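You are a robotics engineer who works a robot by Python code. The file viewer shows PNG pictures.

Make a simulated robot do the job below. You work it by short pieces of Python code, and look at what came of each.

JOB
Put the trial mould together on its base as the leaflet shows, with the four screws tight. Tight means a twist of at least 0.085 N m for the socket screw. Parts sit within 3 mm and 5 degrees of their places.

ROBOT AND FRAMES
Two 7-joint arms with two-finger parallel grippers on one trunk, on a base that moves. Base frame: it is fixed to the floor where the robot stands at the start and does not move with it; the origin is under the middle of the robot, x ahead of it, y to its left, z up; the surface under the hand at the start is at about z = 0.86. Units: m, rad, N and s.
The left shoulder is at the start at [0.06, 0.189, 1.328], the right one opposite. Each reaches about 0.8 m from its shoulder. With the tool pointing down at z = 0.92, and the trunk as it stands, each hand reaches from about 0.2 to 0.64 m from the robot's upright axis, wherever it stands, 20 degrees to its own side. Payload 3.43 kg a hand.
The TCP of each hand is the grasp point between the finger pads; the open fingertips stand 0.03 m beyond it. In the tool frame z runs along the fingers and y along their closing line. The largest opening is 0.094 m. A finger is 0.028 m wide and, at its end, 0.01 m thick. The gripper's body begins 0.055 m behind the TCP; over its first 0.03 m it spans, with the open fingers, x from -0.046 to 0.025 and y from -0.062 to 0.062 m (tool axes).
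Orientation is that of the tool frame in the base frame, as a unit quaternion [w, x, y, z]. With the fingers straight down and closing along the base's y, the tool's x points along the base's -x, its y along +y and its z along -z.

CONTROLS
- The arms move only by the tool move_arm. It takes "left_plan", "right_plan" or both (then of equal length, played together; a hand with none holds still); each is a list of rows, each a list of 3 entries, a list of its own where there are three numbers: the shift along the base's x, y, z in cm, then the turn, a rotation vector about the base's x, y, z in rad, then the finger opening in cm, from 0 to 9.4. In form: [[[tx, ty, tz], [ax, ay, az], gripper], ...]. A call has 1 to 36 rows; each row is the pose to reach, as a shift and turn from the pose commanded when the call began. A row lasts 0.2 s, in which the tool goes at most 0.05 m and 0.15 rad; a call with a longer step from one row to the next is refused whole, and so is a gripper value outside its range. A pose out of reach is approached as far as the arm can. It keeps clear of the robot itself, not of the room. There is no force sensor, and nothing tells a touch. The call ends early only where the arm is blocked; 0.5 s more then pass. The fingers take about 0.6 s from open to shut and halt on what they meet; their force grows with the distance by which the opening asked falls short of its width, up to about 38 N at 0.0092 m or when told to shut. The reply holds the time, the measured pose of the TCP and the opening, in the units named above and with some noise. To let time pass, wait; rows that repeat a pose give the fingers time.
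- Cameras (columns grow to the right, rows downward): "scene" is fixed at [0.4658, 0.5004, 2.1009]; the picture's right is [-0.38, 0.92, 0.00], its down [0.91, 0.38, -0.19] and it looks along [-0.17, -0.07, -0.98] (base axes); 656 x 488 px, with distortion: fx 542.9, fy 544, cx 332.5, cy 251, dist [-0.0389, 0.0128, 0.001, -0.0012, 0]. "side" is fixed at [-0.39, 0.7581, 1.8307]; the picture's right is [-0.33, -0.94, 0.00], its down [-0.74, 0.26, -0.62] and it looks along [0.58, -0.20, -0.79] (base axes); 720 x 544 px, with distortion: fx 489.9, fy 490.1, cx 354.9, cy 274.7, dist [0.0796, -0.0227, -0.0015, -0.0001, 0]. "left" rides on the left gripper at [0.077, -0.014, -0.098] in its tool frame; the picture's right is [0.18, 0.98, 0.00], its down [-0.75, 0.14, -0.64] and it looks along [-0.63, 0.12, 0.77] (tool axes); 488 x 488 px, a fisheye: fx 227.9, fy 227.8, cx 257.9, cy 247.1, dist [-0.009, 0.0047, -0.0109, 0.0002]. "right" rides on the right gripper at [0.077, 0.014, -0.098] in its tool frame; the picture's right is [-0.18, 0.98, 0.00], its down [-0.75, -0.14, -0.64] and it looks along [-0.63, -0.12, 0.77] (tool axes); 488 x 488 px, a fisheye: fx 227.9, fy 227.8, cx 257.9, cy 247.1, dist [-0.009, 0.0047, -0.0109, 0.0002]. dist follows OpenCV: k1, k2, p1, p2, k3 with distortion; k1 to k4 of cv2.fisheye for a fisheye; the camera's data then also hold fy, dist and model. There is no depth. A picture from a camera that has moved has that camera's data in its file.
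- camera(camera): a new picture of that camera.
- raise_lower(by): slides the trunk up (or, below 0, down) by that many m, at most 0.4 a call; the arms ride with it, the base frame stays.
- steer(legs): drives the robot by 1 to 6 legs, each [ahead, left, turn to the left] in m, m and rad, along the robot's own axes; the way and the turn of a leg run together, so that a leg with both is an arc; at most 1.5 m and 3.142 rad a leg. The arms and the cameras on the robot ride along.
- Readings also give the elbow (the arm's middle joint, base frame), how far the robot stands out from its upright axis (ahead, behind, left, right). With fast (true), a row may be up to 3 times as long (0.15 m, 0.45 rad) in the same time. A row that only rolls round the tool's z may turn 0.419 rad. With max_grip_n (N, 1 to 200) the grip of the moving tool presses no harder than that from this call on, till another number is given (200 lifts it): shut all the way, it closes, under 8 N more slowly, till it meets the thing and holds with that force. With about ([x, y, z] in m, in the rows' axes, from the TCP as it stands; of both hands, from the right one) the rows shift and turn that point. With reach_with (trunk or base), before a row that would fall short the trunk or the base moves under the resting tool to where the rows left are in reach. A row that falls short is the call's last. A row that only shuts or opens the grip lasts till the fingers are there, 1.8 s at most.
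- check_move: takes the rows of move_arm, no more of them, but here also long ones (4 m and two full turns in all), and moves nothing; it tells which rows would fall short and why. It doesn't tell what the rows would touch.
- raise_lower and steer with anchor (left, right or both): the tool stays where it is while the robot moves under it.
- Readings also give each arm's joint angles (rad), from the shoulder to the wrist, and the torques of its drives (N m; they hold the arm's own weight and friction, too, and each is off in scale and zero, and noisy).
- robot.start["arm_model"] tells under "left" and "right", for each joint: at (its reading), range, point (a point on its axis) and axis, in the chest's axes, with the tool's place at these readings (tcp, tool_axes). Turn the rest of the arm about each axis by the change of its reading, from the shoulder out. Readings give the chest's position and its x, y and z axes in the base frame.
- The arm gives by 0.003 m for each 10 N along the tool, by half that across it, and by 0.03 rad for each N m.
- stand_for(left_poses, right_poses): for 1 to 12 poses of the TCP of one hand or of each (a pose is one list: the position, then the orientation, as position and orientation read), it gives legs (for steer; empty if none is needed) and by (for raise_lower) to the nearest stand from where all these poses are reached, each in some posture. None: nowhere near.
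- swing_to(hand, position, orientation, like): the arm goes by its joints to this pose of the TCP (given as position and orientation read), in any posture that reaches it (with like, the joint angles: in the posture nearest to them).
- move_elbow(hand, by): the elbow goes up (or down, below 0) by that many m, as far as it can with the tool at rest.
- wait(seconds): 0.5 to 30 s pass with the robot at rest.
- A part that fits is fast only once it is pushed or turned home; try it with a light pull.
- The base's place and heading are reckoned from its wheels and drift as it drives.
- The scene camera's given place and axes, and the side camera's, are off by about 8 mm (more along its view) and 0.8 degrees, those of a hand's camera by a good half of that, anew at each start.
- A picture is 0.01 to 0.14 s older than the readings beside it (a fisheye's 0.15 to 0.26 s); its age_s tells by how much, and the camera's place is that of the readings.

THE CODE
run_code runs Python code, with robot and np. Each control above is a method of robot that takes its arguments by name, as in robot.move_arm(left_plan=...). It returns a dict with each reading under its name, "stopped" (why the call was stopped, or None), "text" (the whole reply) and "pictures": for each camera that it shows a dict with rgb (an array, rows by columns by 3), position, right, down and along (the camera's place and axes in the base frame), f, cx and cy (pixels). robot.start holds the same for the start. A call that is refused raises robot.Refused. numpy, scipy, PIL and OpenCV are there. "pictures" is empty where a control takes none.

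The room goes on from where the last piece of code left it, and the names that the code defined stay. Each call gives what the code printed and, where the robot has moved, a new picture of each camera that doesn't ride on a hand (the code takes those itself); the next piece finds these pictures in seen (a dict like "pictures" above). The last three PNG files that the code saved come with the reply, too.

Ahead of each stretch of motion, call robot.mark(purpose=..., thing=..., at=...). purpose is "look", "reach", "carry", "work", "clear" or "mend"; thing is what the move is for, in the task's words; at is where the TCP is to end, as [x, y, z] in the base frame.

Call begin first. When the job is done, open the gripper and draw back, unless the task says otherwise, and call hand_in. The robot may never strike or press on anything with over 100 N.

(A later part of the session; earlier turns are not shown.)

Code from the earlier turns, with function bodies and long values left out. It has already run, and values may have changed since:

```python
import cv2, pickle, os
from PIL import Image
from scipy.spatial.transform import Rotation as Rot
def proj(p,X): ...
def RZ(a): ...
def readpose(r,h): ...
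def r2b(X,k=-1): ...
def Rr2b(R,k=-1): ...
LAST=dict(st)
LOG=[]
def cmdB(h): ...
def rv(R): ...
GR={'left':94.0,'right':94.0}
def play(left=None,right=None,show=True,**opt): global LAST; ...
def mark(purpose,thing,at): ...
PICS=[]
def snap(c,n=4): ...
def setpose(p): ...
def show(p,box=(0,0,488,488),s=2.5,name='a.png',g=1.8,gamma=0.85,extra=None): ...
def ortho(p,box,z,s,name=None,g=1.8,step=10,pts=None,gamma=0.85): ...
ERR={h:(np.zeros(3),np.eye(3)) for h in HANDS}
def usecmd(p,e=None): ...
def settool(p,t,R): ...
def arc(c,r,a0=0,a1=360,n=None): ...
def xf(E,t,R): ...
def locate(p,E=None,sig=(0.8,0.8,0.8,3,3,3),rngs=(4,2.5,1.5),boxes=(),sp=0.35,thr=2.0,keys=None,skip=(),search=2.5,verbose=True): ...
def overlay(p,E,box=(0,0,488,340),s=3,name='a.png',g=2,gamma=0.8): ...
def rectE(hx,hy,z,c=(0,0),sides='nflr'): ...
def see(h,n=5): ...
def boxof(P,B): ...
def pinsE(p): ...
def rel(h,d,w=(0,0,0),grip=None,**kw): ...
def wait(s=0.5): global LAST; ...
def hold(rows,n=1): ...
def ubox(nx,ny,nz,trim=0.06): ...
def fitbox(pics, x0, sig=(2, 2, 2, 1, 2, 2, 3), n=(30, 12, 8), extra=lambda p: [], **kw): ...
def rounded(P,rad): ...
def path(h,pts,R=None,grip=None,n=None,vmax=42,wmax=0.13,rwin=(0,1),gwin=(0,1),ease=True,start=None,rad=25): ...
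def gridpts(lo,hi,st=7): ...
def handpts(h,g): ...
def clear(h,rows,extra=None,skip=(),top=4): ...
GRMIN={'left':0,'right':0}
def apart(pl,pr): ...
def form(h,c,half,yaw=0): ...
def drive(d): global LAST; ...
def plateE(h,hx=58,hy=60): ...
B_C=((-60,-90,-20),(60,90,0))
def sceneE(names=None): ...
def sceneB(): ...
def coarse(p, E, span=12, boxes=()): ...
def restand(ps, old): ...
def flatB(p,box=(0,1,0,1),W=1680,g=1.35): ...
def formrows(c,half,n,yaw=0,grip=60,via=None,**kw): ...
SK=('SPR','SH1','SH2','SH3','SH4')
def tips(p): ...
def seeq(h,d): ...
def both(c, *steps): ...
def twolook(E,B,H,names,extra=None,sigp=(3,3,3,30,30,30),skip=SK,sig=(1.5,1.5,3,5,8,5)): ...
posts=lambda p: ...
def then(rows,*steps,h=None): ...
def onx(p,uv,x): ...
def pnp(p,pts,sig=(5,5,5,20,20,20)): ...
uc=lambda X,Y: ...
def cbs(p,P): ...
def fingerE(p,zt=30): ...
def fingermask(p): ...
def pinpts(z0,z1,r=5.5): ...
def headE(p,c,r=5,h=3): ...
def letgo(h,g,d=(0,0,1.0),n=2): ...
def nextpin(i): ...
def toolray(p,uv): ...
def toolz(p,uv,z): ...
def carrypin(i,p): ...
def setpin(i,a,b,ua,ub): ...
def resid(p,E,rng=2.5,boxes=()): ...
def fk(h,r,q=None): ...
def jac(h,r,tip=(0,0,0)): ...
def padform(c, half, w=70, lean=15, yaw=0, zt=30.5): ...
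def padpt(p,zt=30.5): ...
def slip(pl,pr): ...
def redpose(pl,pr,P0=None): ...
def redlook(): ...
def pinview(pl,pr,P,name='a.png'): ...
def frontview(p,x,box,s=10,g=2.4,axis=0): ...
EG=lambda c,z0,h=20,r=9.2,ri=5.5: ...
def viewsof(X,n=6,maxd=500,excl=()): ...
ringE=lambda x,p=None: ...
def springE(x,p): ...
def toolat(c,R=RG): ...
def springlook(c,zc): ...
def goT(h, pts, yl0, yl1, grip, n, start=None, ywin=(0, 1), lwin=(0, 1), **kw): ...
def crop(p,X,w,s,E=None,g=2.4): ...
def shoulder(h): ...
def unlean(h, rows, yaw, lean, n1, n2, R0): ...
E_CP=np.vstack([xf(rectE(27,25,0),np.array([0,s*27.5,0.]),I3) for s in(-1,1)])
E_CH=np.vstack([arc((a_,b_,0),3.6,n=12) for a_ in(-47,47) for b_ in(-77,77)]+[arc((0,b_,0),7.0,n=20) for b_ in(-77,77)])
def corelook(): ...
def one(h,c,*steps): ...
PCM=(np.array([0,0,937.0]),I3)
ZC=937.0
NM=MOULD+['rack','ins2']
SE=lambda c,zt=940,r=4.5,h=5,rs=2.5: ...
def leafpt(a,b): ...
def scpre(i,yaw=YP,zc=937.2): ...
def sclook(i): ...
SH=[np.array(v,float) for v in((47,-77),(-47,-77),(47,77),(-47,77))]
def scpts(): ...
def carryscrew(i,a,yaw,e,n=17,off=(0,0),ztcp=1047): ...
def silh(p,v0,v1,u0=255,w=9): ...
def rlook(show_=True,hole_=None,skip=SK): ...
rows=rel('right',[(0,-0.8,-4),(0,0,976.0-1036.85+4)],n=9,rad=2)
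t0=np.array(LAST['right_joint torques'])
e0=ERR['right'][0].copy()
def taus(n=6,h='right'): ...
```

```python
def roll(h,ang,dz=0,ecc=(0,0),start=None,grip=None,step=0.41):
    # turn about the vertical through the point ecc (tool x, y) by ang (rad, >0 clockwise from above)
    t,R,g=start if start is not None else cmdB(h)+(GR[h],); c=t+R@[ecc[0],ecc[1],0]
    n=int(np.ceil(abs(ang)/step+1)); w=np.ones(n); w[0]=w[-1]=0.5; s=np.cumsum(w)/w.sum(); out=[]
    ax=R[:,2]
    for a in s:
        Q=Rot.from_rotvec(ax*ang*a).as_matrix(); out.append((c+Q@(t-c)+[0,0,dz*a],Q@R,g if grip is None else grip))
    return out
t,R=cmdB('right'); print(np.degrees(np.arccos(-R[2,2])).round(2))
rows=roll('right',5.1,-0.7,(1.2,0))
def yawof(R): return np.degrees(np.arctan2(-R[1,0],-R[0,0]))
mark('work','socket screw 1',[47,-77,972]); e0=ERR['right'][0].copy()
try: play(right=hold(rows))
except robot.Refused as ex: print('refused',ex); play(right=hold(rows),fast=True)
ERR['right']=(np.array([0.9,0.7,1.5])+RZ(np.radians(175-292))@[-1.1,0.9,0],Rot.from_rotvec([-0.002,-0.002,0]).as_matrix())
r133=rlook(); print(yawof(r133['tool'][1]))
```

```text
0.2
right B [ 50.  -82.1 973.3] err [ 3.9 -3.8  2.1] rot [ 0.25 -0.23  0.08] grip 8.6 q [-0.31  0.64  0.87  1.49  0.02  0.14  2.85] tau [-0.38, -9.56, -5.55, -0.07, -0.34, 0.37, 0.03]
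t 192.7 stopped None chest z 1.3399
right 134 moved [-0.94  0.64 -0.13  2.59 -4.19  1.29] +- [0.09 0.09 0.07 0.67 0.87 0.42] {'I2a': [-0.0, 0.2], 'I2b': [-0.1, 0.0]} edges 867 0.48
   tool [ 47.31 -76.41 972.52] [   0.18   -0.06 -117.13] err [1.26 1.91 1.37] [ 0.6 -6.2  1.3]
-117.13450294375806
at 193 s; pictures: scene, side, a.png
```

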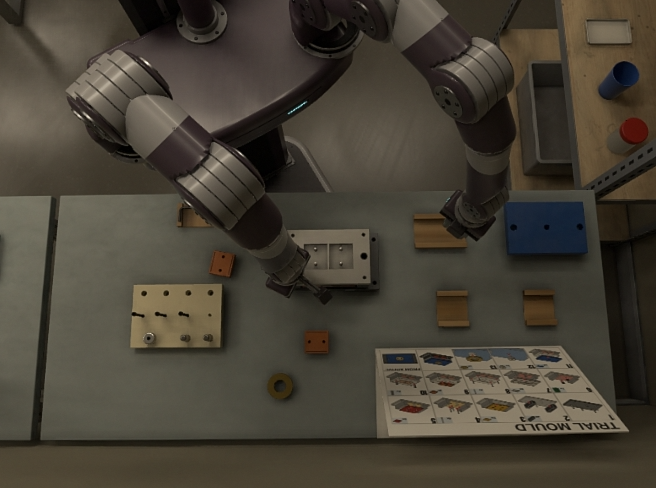

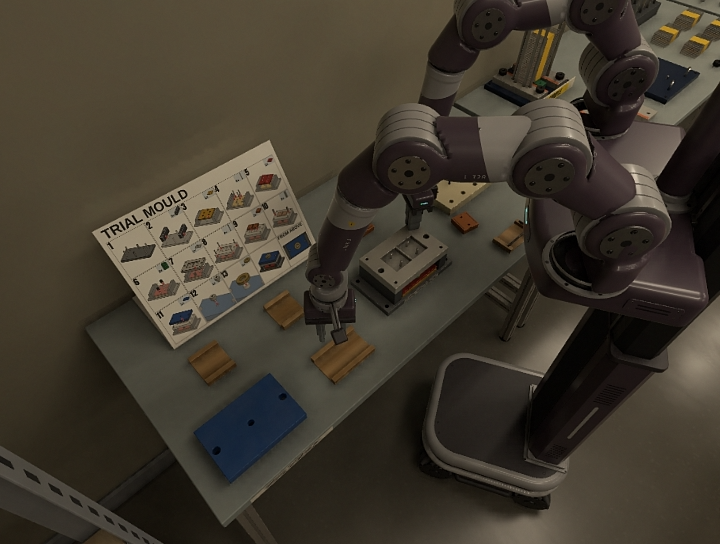

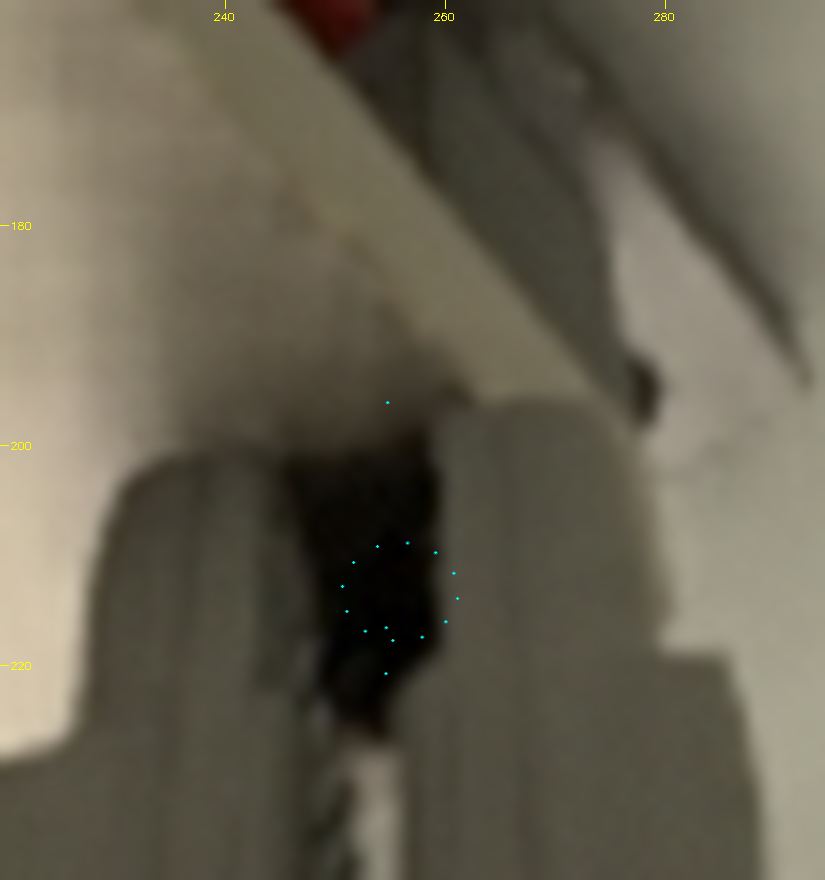

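```python
t,R=cmdB('right'); rows=[(t,R,20)]
rr=roll('right',-5.72,0.9,(0,0),start=rows[-1]); rr=[(r_[0]+np.array([0.7,0,0])*(i+1)/len(rr),r_[1],r_[2]) for i,r_ in enumerate(rr)]
play(right=hold(rows+rr)); GRMIN['right']=0
ERR['right']=(np.array([0.9,0.7,0.8])+RZ(np.radians(210))@[-1.1,0.9,0],Rot.from_rotvec([-0.001,-0.004,0]).as_matrix())
def headlook(i,zt):
    a=see('right'); locate(a,sceneE(NM),sig=(2,2,3,5,5,5),boxes=sceneB(),skip=SK); a['edgepts']=[]
    E=np.vstack([arc((*SH[i],zt),4.4,n=14),arc((*SH[i],ZC),3.6,n=8)])
    Image.fromarray(np.hstack([overlay(a,E,(232,190,280,238),16,None,g=g,gamma=ga) for g,ga in((2.0,0.8),(6,0.7))])).save('a.png'); return a
r134=headlook(0,947.0); print(yawof(r134['tool'][1]))
```

```text
right B [ 50.1 -82.4 973.5] err [ 3.3 -4.1  1.4] rot [-0.23 -0.21  0.58] grip 20.0 q [-0.31  0.6   0.92  1.45 -0.01  0.17 -2.84] tau [-0.68, -10.93, -7.58, -1.54, -0.11, -0.22, -0.02]
t 196.5 stopped None chest z 1.337
right 135 moved [  0.4   -0.39   2.21   0.67   8.18 -10.96] +- [0.17 0.12 0.12 0.85 1.76 0.66] {'BH4': [-0.9, 0.3]} edges 661 0.66
   tool [ 49.45 -78.24 975.06] [  -0.58    0.13 -150.1 ] err [2.71 0.08 3.01] [ -0.4   4.2 -11. ]
-150.1038213305489
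at 197 s; pictures: scene, side, a.png
```

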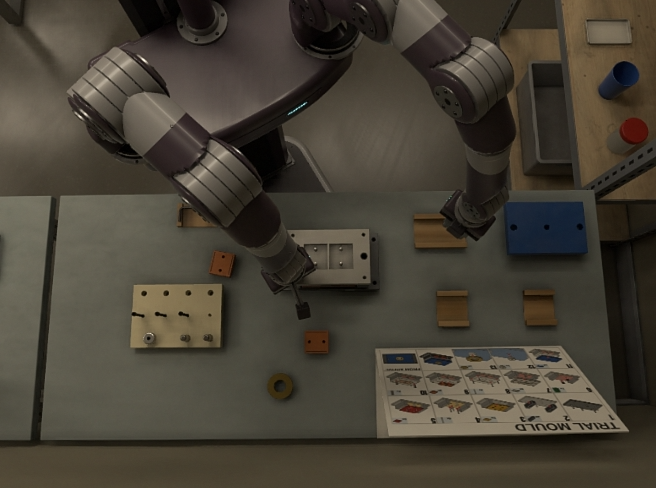

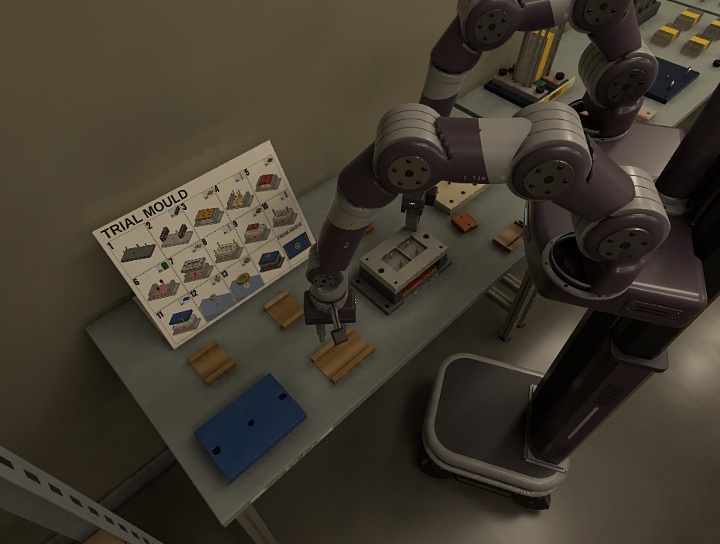

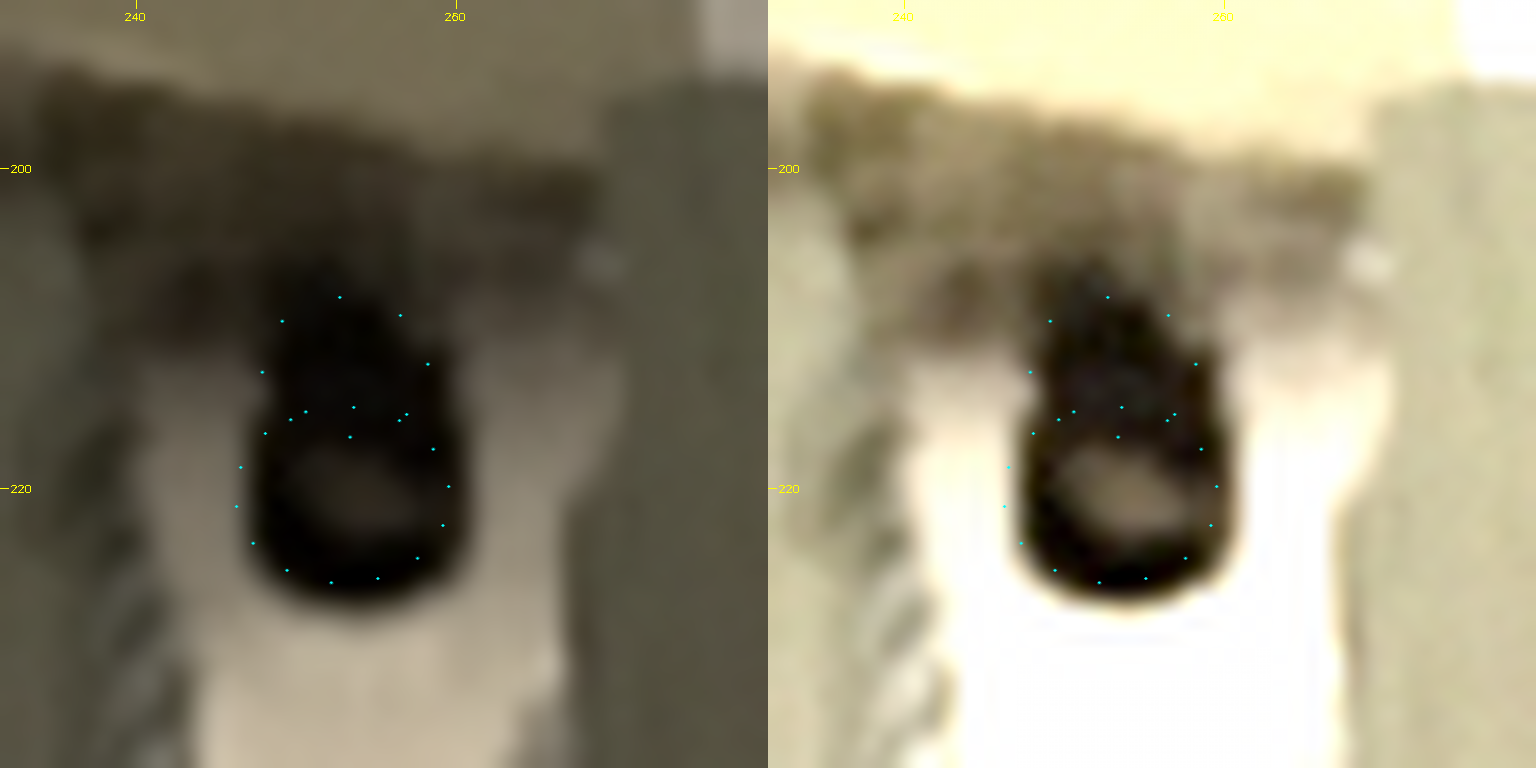

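```python
def headuv(p):
    # centre column and far rim row of the dark head
    g=cv2.resize(p['img'][205:240,240:270].astype(np.float32).mean(2),None,fx=8,fy=8,interpolation=cv2.INTER_CUBIC)
    v=(np.arange(g.shape[0])+0.5)/8-0.5+205; u=(np.arange(g.shape[1])+0.5)/8-0.5+240
    col=g[:,(u>252.5)&(u<256)].mean(1); bg=col[(v>231)&(v<234)].mean(); k=np.where((col<0.5*bg+0.5*col.min())&(v<231))[0].max(); vr=v[k]
    row=g[(v>vr-7.5)&(v<vr-4.5)].mean(0); m=(u>245)&(u<264); th=0.5*(row[m].min()+min(row[(u>243.5)&(u<246)].mean(),row[(u>262.5)&(u<265)].mean())); kk=np.where((row<th)&m)[0]
    return round((u[kk.min()]+u[kk.max()])/2,2),round(vr,2),round(u[kk.max()]-u[kk.min()],1)
print(headuv(r134))
STROKE=5.72
def turn(dz=-0.75,ang=STROKE):
    t,R=cmdB('right'); rows=[(t,R,0)]; rows+=roll('right',ang,dz,start=rows[-1]); r=play(right=rows,show=False); t,R=readpose(r,'right')
    print(' turned: tau',r['right_joint torques'],'grip %.1f'%(r['right_gripper_width']*1000),'err',(r2b(t)-cmdB('right')[0]).round(1),'lag deg',np.degrees(rv(Rr2b(R)@cmdB('right')[1].T))[2].round(2),'t',r['time_s'],r['stopped']); return r['right_joint torques'][6]
def back(d=(0,0,0.75),ang=STROKE):
    t,R=cmdB('right'); rows=[(t,R,18)]; rr=roll('right',-ang,0,start=rows[-1]); rr=[(r_[0]+np.array(d)*(i+1)/len(rr),r_[1],r_[2]) for i,r_ in enumerate(rr)]
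    r=play(right=hold(rows+rr),show=False); p=see('right'); t,R=readpose(r,'right')
    print(' back: tau7',r['right_joint torques'][6],'head',headuv(p),'err',(r2b(t)-cmdB('right')[0]).round(1),'chest',r['chest position'][2]); return p
HP=[r134]
for k in range(2):
    tq=turn()
    if abs(tq)>0.16: break
    HP.append(back())
Image.fromarray(np.hstack([show(p,(234,192,274,236),12,None,3.0,0.8) for p in HP[-4:]])).save('a.png')
```

```text
(np.float64(253.88), np.float64(227.94), np.float64(13.9))
 turned: tau [0.63, -11.12, -7.08, -0.81, -0.12, -0.04, -0.09] grip 8.7 err [ 3.4 -4.3  0.9] lag deg -0.01 t 200.4 None
 back: tau7 -0.03 head (np.float64(253.94), np.float64(226.44), np.float64(13.8)) err [ 3.2 -3.8  0.2] chest 1.332
 turned: tau [0.19, -11.81, -7.31, -0.68, -0.27, -0.19, -0.02] grip 8.5 err [ 3.4 -4.3  0.3] lag deg -0.01 t 208.2 None
 back: tau7 0.01 head (np.float64(254.0), np.float64(226.31), np.float64(13.9)) err [ 2.8 -4.6  1.4] chest 1.3321
at 213 s; pictures: scene, side, a.png
```

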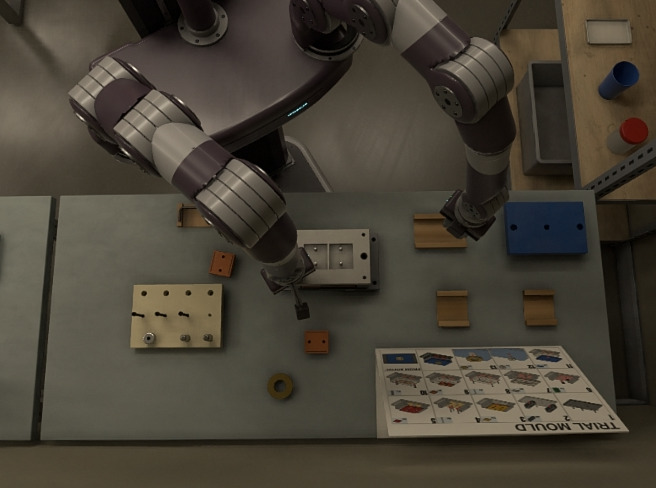

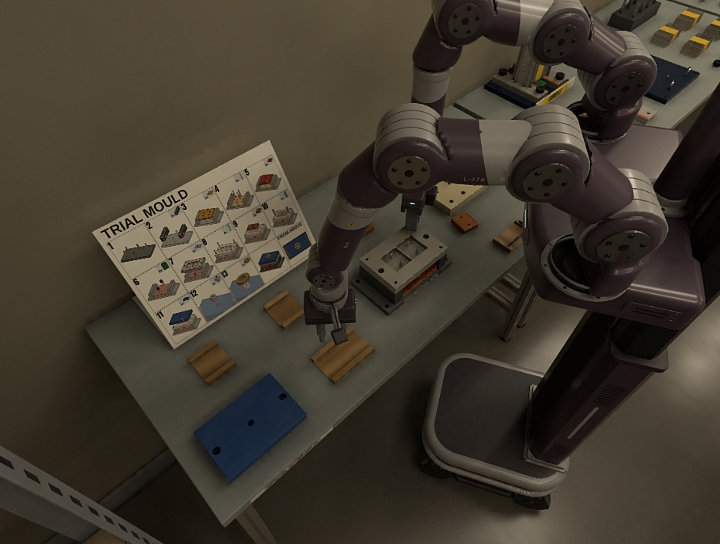

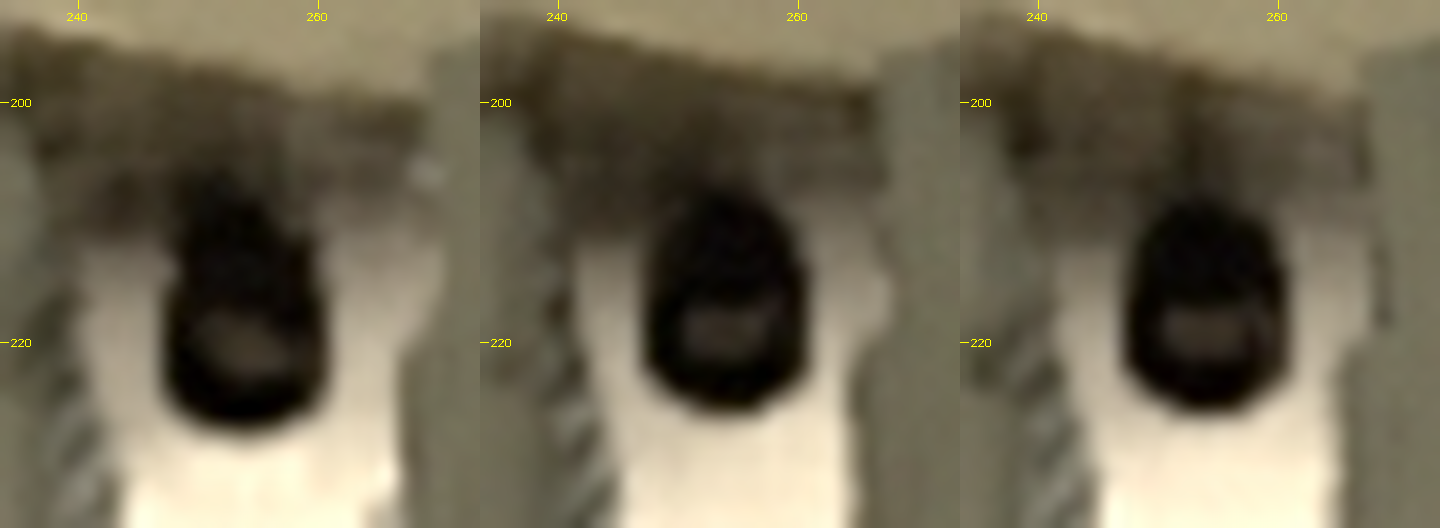

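```python
E_CT=np.vstack([rectE(60,90,0),E_CP,E_CH])
def headz(p,i,verbose=True):
    sv=dict(ERR); q=dict(p); locate(q,xf(E_CT,*PCM),sig=(1.5,1.5,2,4,4,10),keys=[],verbose=False,boxes=[boxof(PCM,B_C)]) if verbose else None
    ERR.update(sv); u,v,w=headuv(q); t,R=q['tool']; dirn=np.r_[SH[i]-q['Cc'][:2],0]; dirn/=np.linalg.norm(dirn)
    zs=np.arange(938,952,0.05); vs=proj(q,np.array([[*(SH[i]+4.4*dirn[:2]),z] for z in zs]))[:,1]; z=zs[np.argmin(abs(vs-v))]
    print('   head top z',z.round(2),'u off',(u-proj(q,np.r_[SH[i],z])[0,0]).round(2)); return q
Q=[headz(p,0) for p in HP]
Image.fromarray(np.hstack([overlay(q,xf(E_CT,*PCM),(130,130,350,330),3,None,g=2.0) for q in Q])).save('a.png')
Image.fromarray(np.hstack([show(p,(243,208,265,230),28,None,7.0,0.8) for p in HP])).save('b.png')
```

```text
tool [ 50.43 -76.75 972.44] [  -1.51    0.09 -150.95] err [3.68 1.57 0.39] [ -4.   15.4 -25.8]
   head top z 945.2 u off -0.75
   tool [ 49.38 -77.57 973.29] [  -0.23   -0.06 -152.32] err [2.64 0.75 1.24] [ -1.6  -0.8 -49.6]
   head top z 945.3 u off 0.04
   tool [ 49.61 -77.87 972.84] [  -0.11    0.08 -149.48] err [2.86 0.45 0.79] [ 0.6 -1.8 -0.1]
   head top z 944.55 u off 0.72
at 213 s; pictures: a.png, b.png
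```

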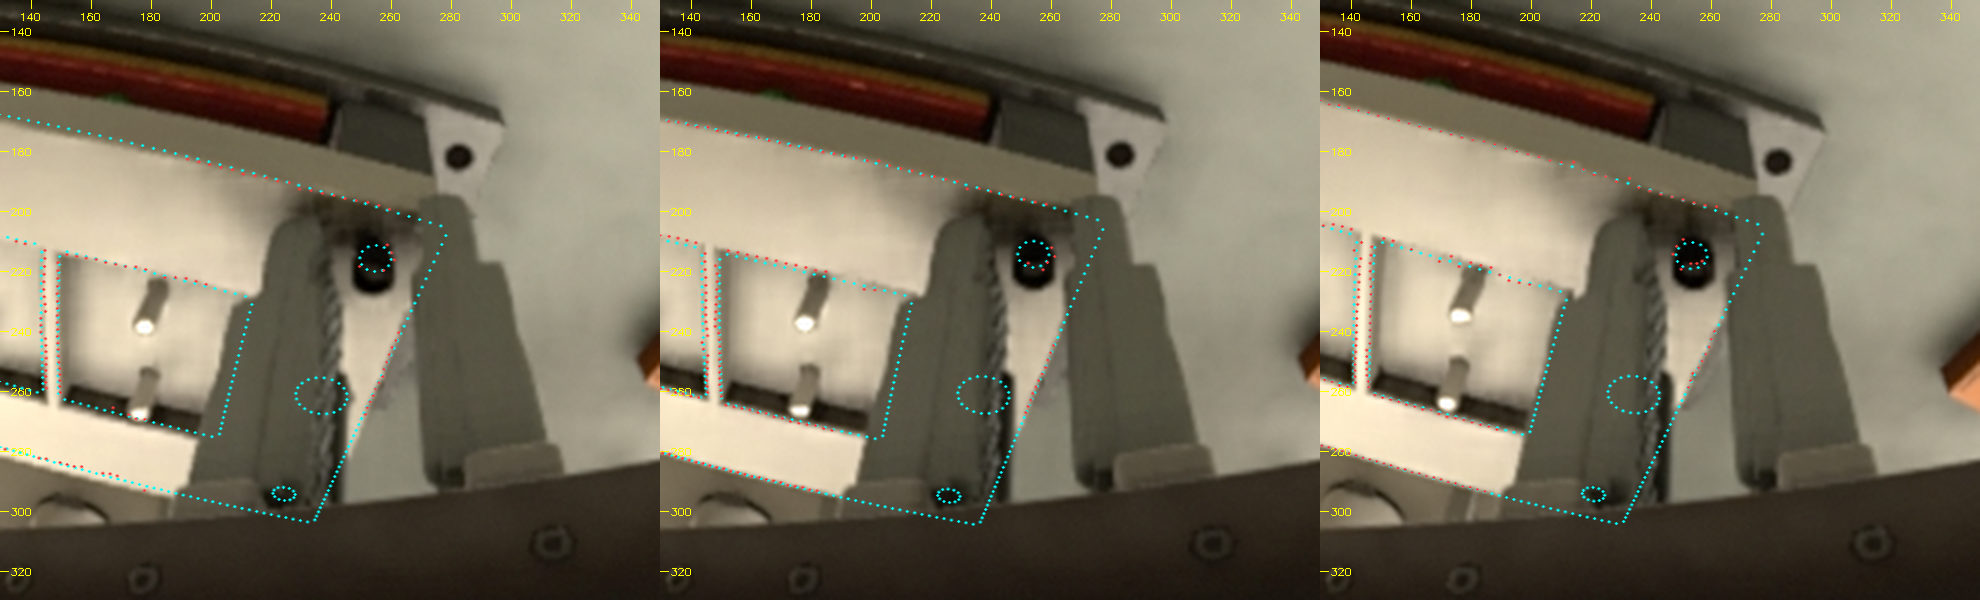

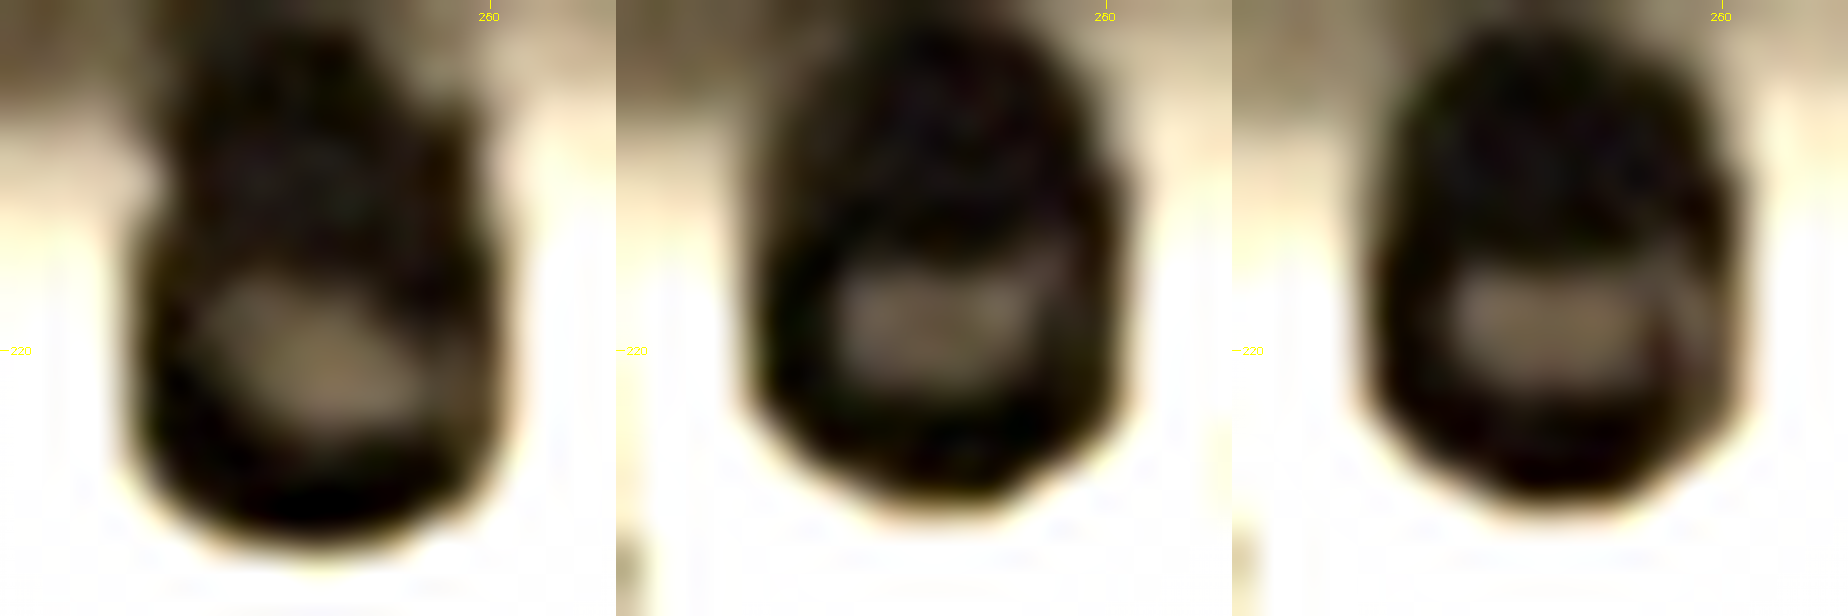

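```python
def headz(p,i):
    sv=dict(ERR); q=dict(p); settool(q,q['tool'][0],RZ(-0.02)@q['tool'][1])
    import io,contextlib
    with contextlib.redirect_stdout(io.StringIO()): locate(q,xf(E_CT,*PCM),sig=(1.5,1.5,1.0,2,2,40),rngs=(6,4,2.5,1.5),keys=[],boxes=[boxof(PCM,B_C)])
    ERR.update(sv); u,v,w=headuv(q); t,R=q['tool']; dirn=np.r_[SH[i]-q['Cc'][:2],0]; dirn/=np.linalg.norm(dirn)
    zs=np.arange(936,952,0.05); vs=proj(q,np.array([[*(SH[i]+4.4*dirn[:2]),z] for z in zs]))[:,1]; z=zs[np.argmin(abs(vs-v))]
    print('   head top z',z.round(2),'u off',(u-proj(q,np.r_[SH[i],z])[0,0]).round(2),'tool',t.round(2),yawof(R).round(1)); return q
ERR['right']=(np.array([2.8,0.5,0.8]),Rot.from_rotvec([0,-0.002,0]).as_matrix())
for p in HP: usecmd(p); headz(p,0)
for k in range(3):
    tq=turn()
    if abs(tq)>0.16: break
    HP.append(back()); headz(HP[-1],0)
Image.fromarray(np.hstack([show(p,(234,192,274,236),12,None,3.0,0.8) for p in HP[-4:]])).save('a.png')
```

```text
head top z 946.4 u off 0.84 tool [ 49.5  -78.11 972.68] -152.8
   head top z 946.05 u off 0.74 tool [ 48.99 -78.23 973.3 ] -152.8
   head top z 944.55 u off 0.72 tool [ 49.64 -77.84 972.93] -149.5
 turned: tau [0.88, -13.02, -7.47, -1.24, -0.11, -0.98, 0.01] grip 8.7 err [ 3.7 -4.5  2. ] lag deg -0.49 t 216.8 None
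 back: tau7 0.0 head (np.float64(253.69), np.float64(226.44), np.float64(13.5)) err [ 2.8 -4.6  1.7] chest 1.3317
   head top z 944.1 u off 0.96 tool [ 50.11 -78.06 972.76] -149.4
 turned: tau [-0.75, -12.25, -6.16, -0.99, -0.12, -0.43, 0.02] grip 8.5 err [ 3.4 -3.8  0.4] lag deg 0.08 t 225.1 None
 back: tau7 0.01 head (np.float64(253.94), np.float64(224.69), np.float64(13.8)) err [ 4.2 -5.3  1.2] chest 1.3317
   head top z 942.45 u off -0.06 tool [ 49.68 -77.31 973.08] -149.0
 turned: tau [-0.24, -11.83, -6.69, -1.77, -0.16, -0.38, 0.03] grip 8.9 err [ 3.  -5.2  1.6] lag deg 0.32 t 233.6 None
 back: tau7 0.02 head (np.float64(253.94), np.float64(224.56), np.float64(13.5)) err [ 2.8 -5.4  1.6] chest 1.3317
   head top z 942.35 u off 0.17 tool [ 49.51 -77.54 972.68] -149.2
at 238 s; pictures: scene, side, a.png
```

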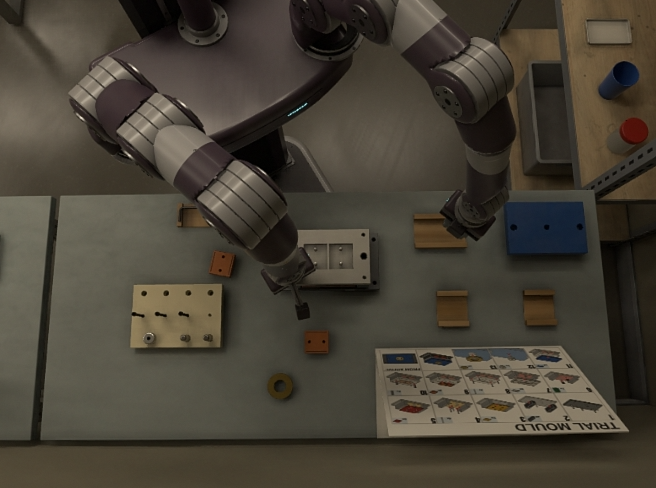

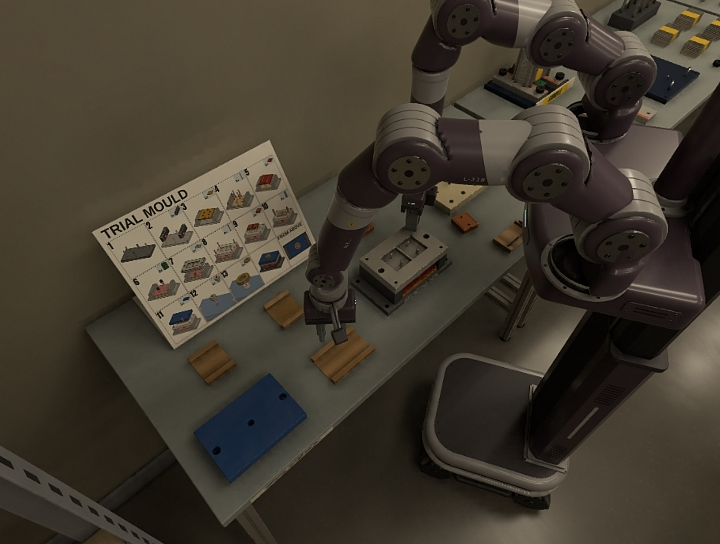

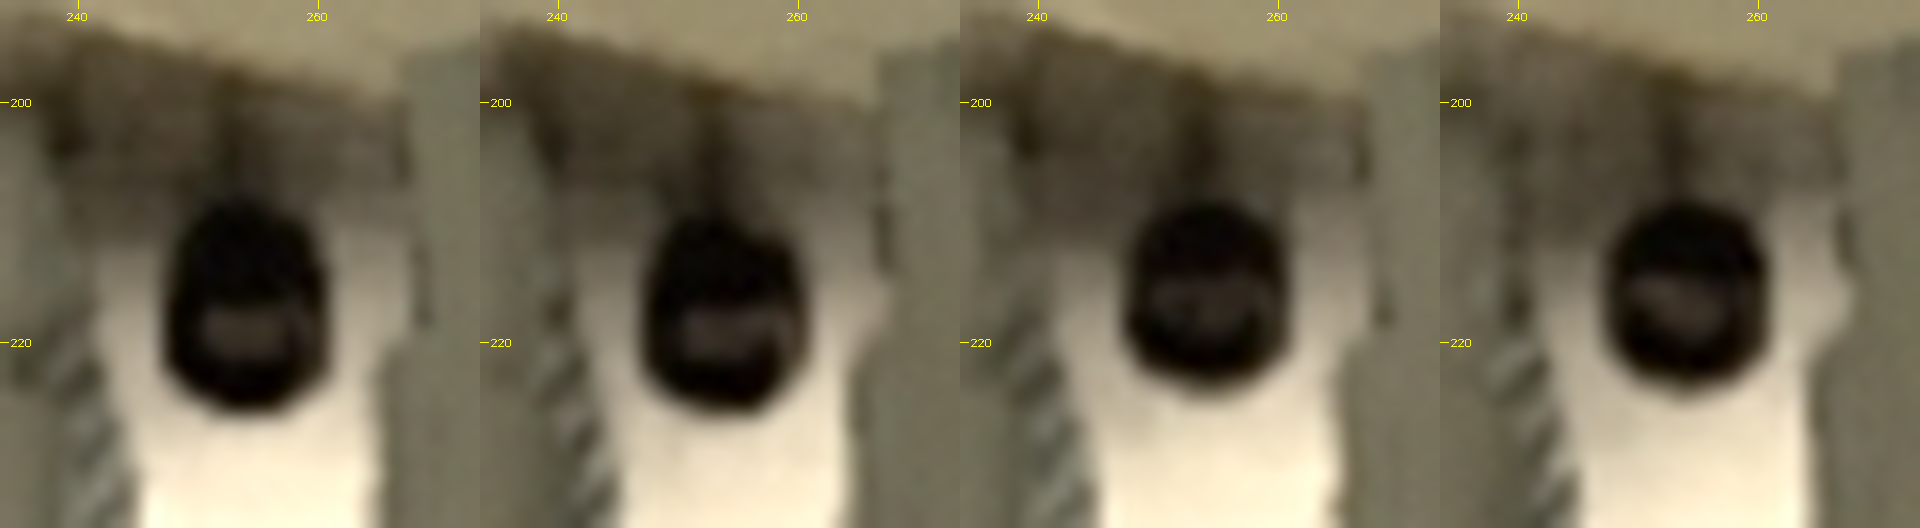

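```python
def step(ang,dz=0,close=False):
    t,R=cmdB('right'); rows=[(t,R,0)] if close else []; n=int(np.ceil(abs(ang)/0.4)); ax=R[:,2]
    rows+=[(t+[0,0,dz*(i+1)/n],Rot.from_rotvec(ax*ang*(i+1)/n).as_matrix()@R,0) for i in range(n)]
    r=play(right=rows,show=False); t,R=readpose(r,'right')
    print(' step %.2f: tau7'%ang,r['right_joint torques'][6],'q7',r['right_joint angles'][6],'grip %.2f'%(r['right_gripper_width']*1000),'lag deg',np.degrees(rv(Rr2b(R)@cmdB('right')[1].T))[2].round(2),'t',r['time_s']); return r['right_joint torques'][6]
step(0.35,close=True); step(0.35); step(0.35)
```

```text
step 0.35: tau7 0.11 q7 -1.335 grip 9.00 lag deg 0.31 t 238.7
 step 0.35: tau7 0.0 q7 -1.164 grip 8.70 lag deg 0.77 t 239.2
 step 0.35: tau7 0.09 q7 -0.986 grip 8.40 lag deg 0.5 t 239.7
at 240 s; pictures: scene, side
```

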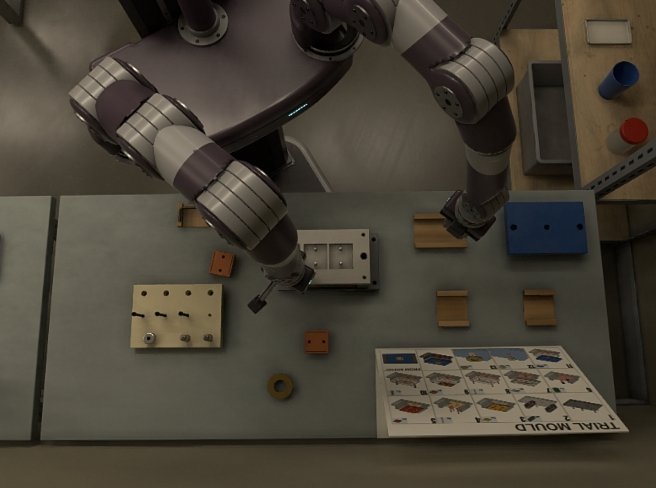

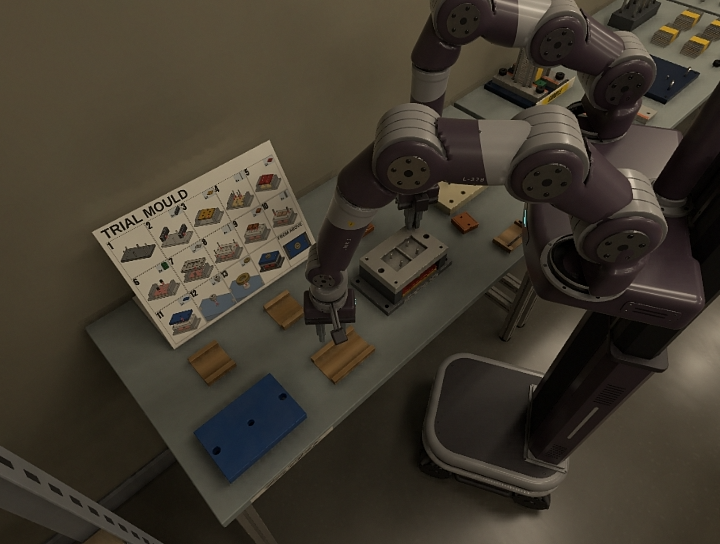

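```python
def step(ang,dz=0,close=False):
    t,R=cmdB('right'); rows=[(t,R,0)] if close else []; n=int(np.ceil(abs(ang)/0.4)); ax=R[:,2]
    rows+=[(t+[0,0,dz*(i+1)/n],Rot.from_rotvec(ax*ang*(i+1)/n).as_matrix()@R,0) for i in range(n)]
    r=play(right=rows,show=False); t,R=readpose(r,'right')
    print(' step %.2f: tau'%ang,r['right_joint torques'][4:],'q',np.round(r['right_joint angles'][4:],2),'grip %.2f'%(r['right_gripper_width']*1000),'lag deg',np.degrees(rv(Rr2b(R)@cmdB('right')[1].T))[2].round(2),'t',r['time_s']); return r['right_joint torques'][6]
for s,c,r in LOG[-16:]: print(r['time_s'],r['right_joint torques'][4:],np.round(r['right_joint angles'],2),r['right_gripper_width'])
for k in range(6): step(0.175)
```

```text
189.1 [-0.22, -0.08, 0.01] [-0.31  0.57  1.    1.38 -0.01  0.18 -2.21] 0.0087
192.7 [-0.34, 0.37, 0.03] [-0.31  0.64  0.87  1.49  0.02  0.14  2.85] 0.0086
196.5 [-0.11, -0.22, -0.02] [-0.31  0.6   0.92  1.45 -0.01  0.17 -2.84] 0.02
200.4 [-0.12, -0.04, -0.09] [-0.3   0.72  0.71  1.61  0.07  0.11  2.81] 0.0087
204.2 [-0.11, -0.19, -0.03] [-0.31  0.66  0.79  1.56  0.04  0.13 -2.89] 0.0179
208.2 [-0.27, -0.19, -0.02] [-0.31  0.86  0.43  1.81  0.14  0.04  2.73] 0.0085
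212.9 [-0.13, -0.16, 0.01] [-0.31  1.02  0.12  2.   -1.02  0.   -1.81] 0.0181
216.8 [-0.11, -0.98, 0.01] [-0.3   1.04  0.09  2.01  1.75  0.01  1.13] 0.0087
221.2 [-0.13, -0.14, 0.0] [-0.31  1.06  0.05  2.04 -1.19 -0.   -1.65] 0.0179
225.1 [-0.12, -0.43, 0.02] [-0.3   1.    0.16  1.97  1.64  0.01  1.24] 0.0085
229.7 [-0.23, -0.17, 0.01] [-0.31  1.02  0.12  2.   -1.28 -0.   -1.56] 0.0191
233.6 [-0.16, -0.38, 0.03] [-0.3   1.    0.16  1.98  1.56  0.    1.31] 0.0089
237.6 [-0.11, -0.2, 0.02] [-0.31  1.06  0.05  2.04 -1.34 -0.   -1.5 ] 0.0177
238.7 [-0.03, 0.37, 0.11] [-0.31  1.02  0.11  2.   -1.16 -0.   -1.34] 0.009
239.2 [-0.16, 0.54, 0.0] [-0.31  1.03  0.1   2.01 -0.99 -0.01 -1.16] 0.0087
239.7 [-0.08, 0.26, 0.09] [-0.31  1.05  0.06  2.04 -0.82 -0.   -0.99] 0.0084
 step 0.17: tau [-0.07, 0.03, 0.07] q [-0.72  0.   -0.9 ] grip 8.70 lag deg 0.39 t 240.3
 step 0.17: tau [-0.05, -0.11, 0.11] q [-0.64  0.   -0.81] grip 8.80 lag deg 0.38 t 240.9
 step 0.17: tau [-0.12, -0.12, 0.03] q [-0.55  0.   -0.72] grip 8.80 lag deg 0.2 t 241.4
 step 0.17: tau [-0.2, -0.1, -0.03] q [-0.46  0.   -0.64] grip 8.70 lag deg 0.54 t 242.4
 step 0.17: tau [-0.07, 0.51, 0.06] q [-0.38 -0.   -0.55] grip 8.60 lag deg 0.31 t 243.0
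 step 0.17: tau [-0.02, 0.35, 0.11] q [-0.29 -0.01 -0.46] grip 8.60 lag deg 0.32 t 243.6
at 244 s; pictures: scene, side
```

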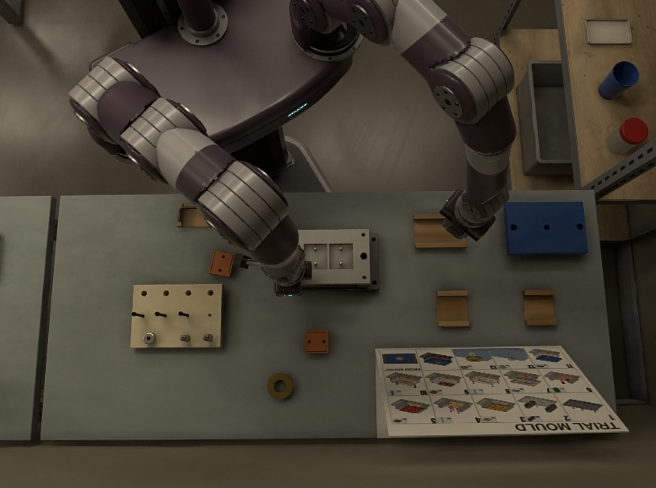

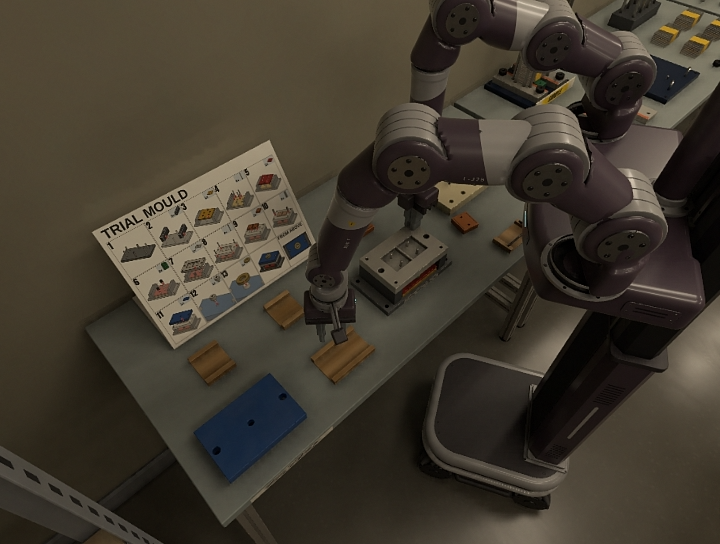

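```python
PD={p['id']:p for p in (PICS.values() if isinstance(PICS,dict) else PICS) if 'id' in p}
V=viewsof(np.array([-115,-298,872.]),12,maxd=600); print([(d,i,PD[i]['Cc'].round(0).tolist()) for d,i in V])
sc_=snap('scene',10); setpose(sc_); s_=snap('side',10); setpose(s_)
ims=[crop(PD[i],[-112,-298,870],60,5,g=2.2) for d,i in V[:3] if 60<min(proj(PD[i],np.array([-112,-298,870.]))[0]) and max(proj(PD[i],np.array([-112,-298,870.]))[0])<428]
Image.fromarray(np.hstack([ortho(PD[i],(-150,-75,-365,-235),875,5,g=2.0) for d,i in V[:3]])).save('a.png')
Image.fromarray(np.hstack([crop(sc_,[-112,-298,870],30,14,g=2.4),crop(s_,[-112,-298,870],30,14,g=2.4)])).save('b.png')
```

```text
[(370, 133, [126.0, -99.0, 1071.0]), (372, 132, [126.0, -99.0, 1073.0]), (408, 131, [125.0, -99.0, 1134.0]), (414, 128, [127.0, -99.0, 1143.0]), (456, 3, [-167.0, -325.0, 1324.0]), (473, 2, [-3.0, -43.0, 1255.0]), (492, 13, [270.0, -498.0, 1103.0]), (512, 7, [-112.0, -58.0, 1324.0])]
at 244 s; pictures: a.png, b.png
```

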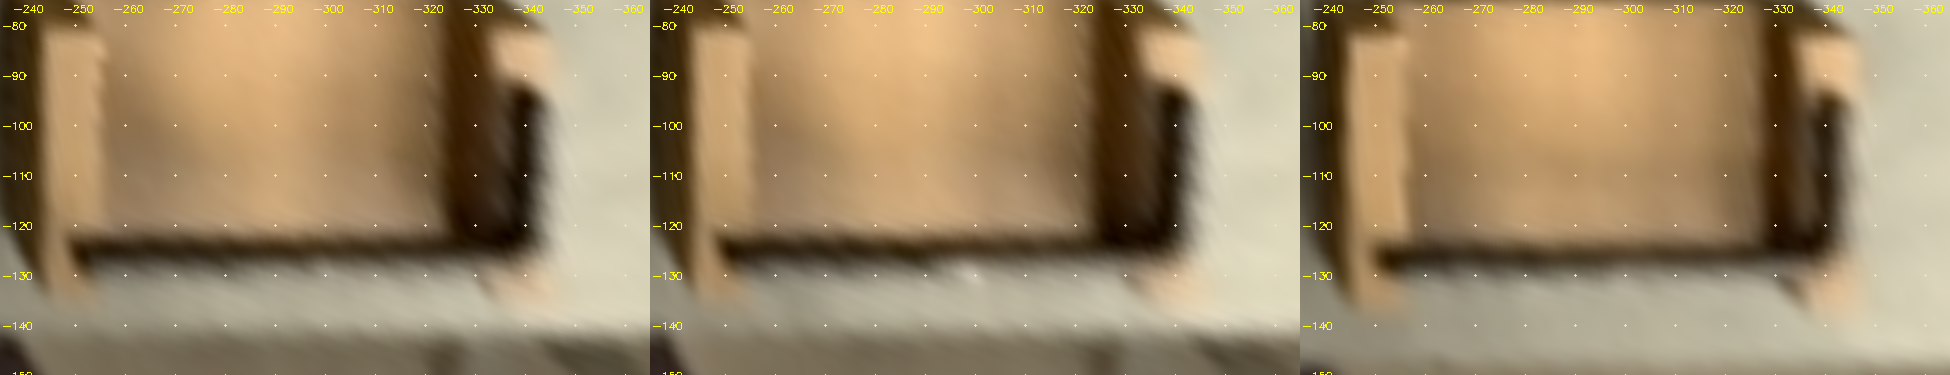

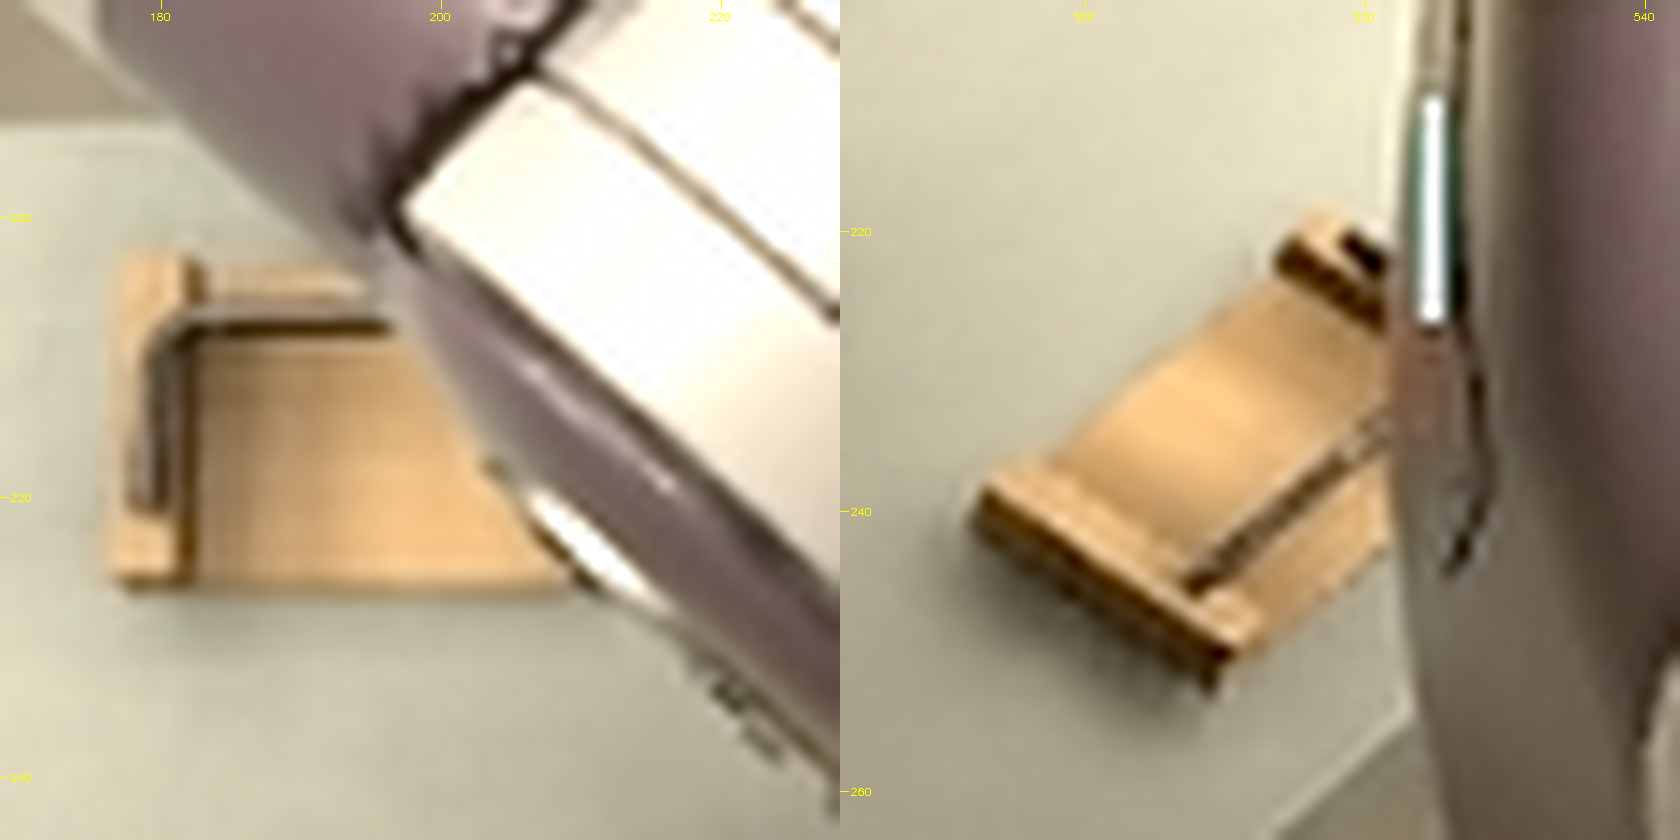

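```python
for k in range(2):
    r=robot.wait(seconds=0.5); LAST=r; t,R=readpose(r,'right'); print(r['time_s'],r['right_joint torques'][4:],r['right_gripper_width'],np.degrees(rv(Rr2b(R)@cmdB('right')[1].T))[2].round(2))
print(r['text'])
```

```text
244.1 [-0.09, 0.23, 0.0] 0.0086 0.06
244.6 [-0.07, 0.51, -0.03] 0.0086 0.06
time_s: 244.6
left_position: [0.1292, 0.6392, 0.9806]
left_orientation: [0.004, 0.143, 0.99, -0.001]
left_gripper_width: 0.0297
left_joint angles: [0.206, 0.894, 0.464, 1.454, 0.012, 0.328, -1.438]
left_joint torques: [0.68, -17.78, -6.59, -1.65, -0.05, -0.09, 0.12]
left_elbow: [0.077, 0.5277, 1.4297]
right_position: [0.3659, 0.3555, 0.9722]
right_orientation: [0.002, 0.837, -0.547, 0.001]
right_gripper_width: 0.0086
right_joint angles: [-0.309, 1.11, -0.056, 2.096, -0.288, -0.007, -0.457]
right_joint torques: [-0.72, -11.5, -4.73, 0.23, -0.07, 0.51, -0.03]
right_elbow: [0.3563, 0.3246, 1.4494]
trunk travel left (down, up): [-0.904, 0.086]
robot x, y, heading: [0.0687, 0.1085, 0.933]
stands out: [0.515, 0.254, 0.367, 0.27]
chest position: [0.0736, 0.1093, 1.3297]
chest axes: [[0.596, 0.803, -0.0026], [-0.803, 0.596, -0.0008], [0.0009, 0.0025, 1.0]]
at 245 s; pictures: scene, side
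```

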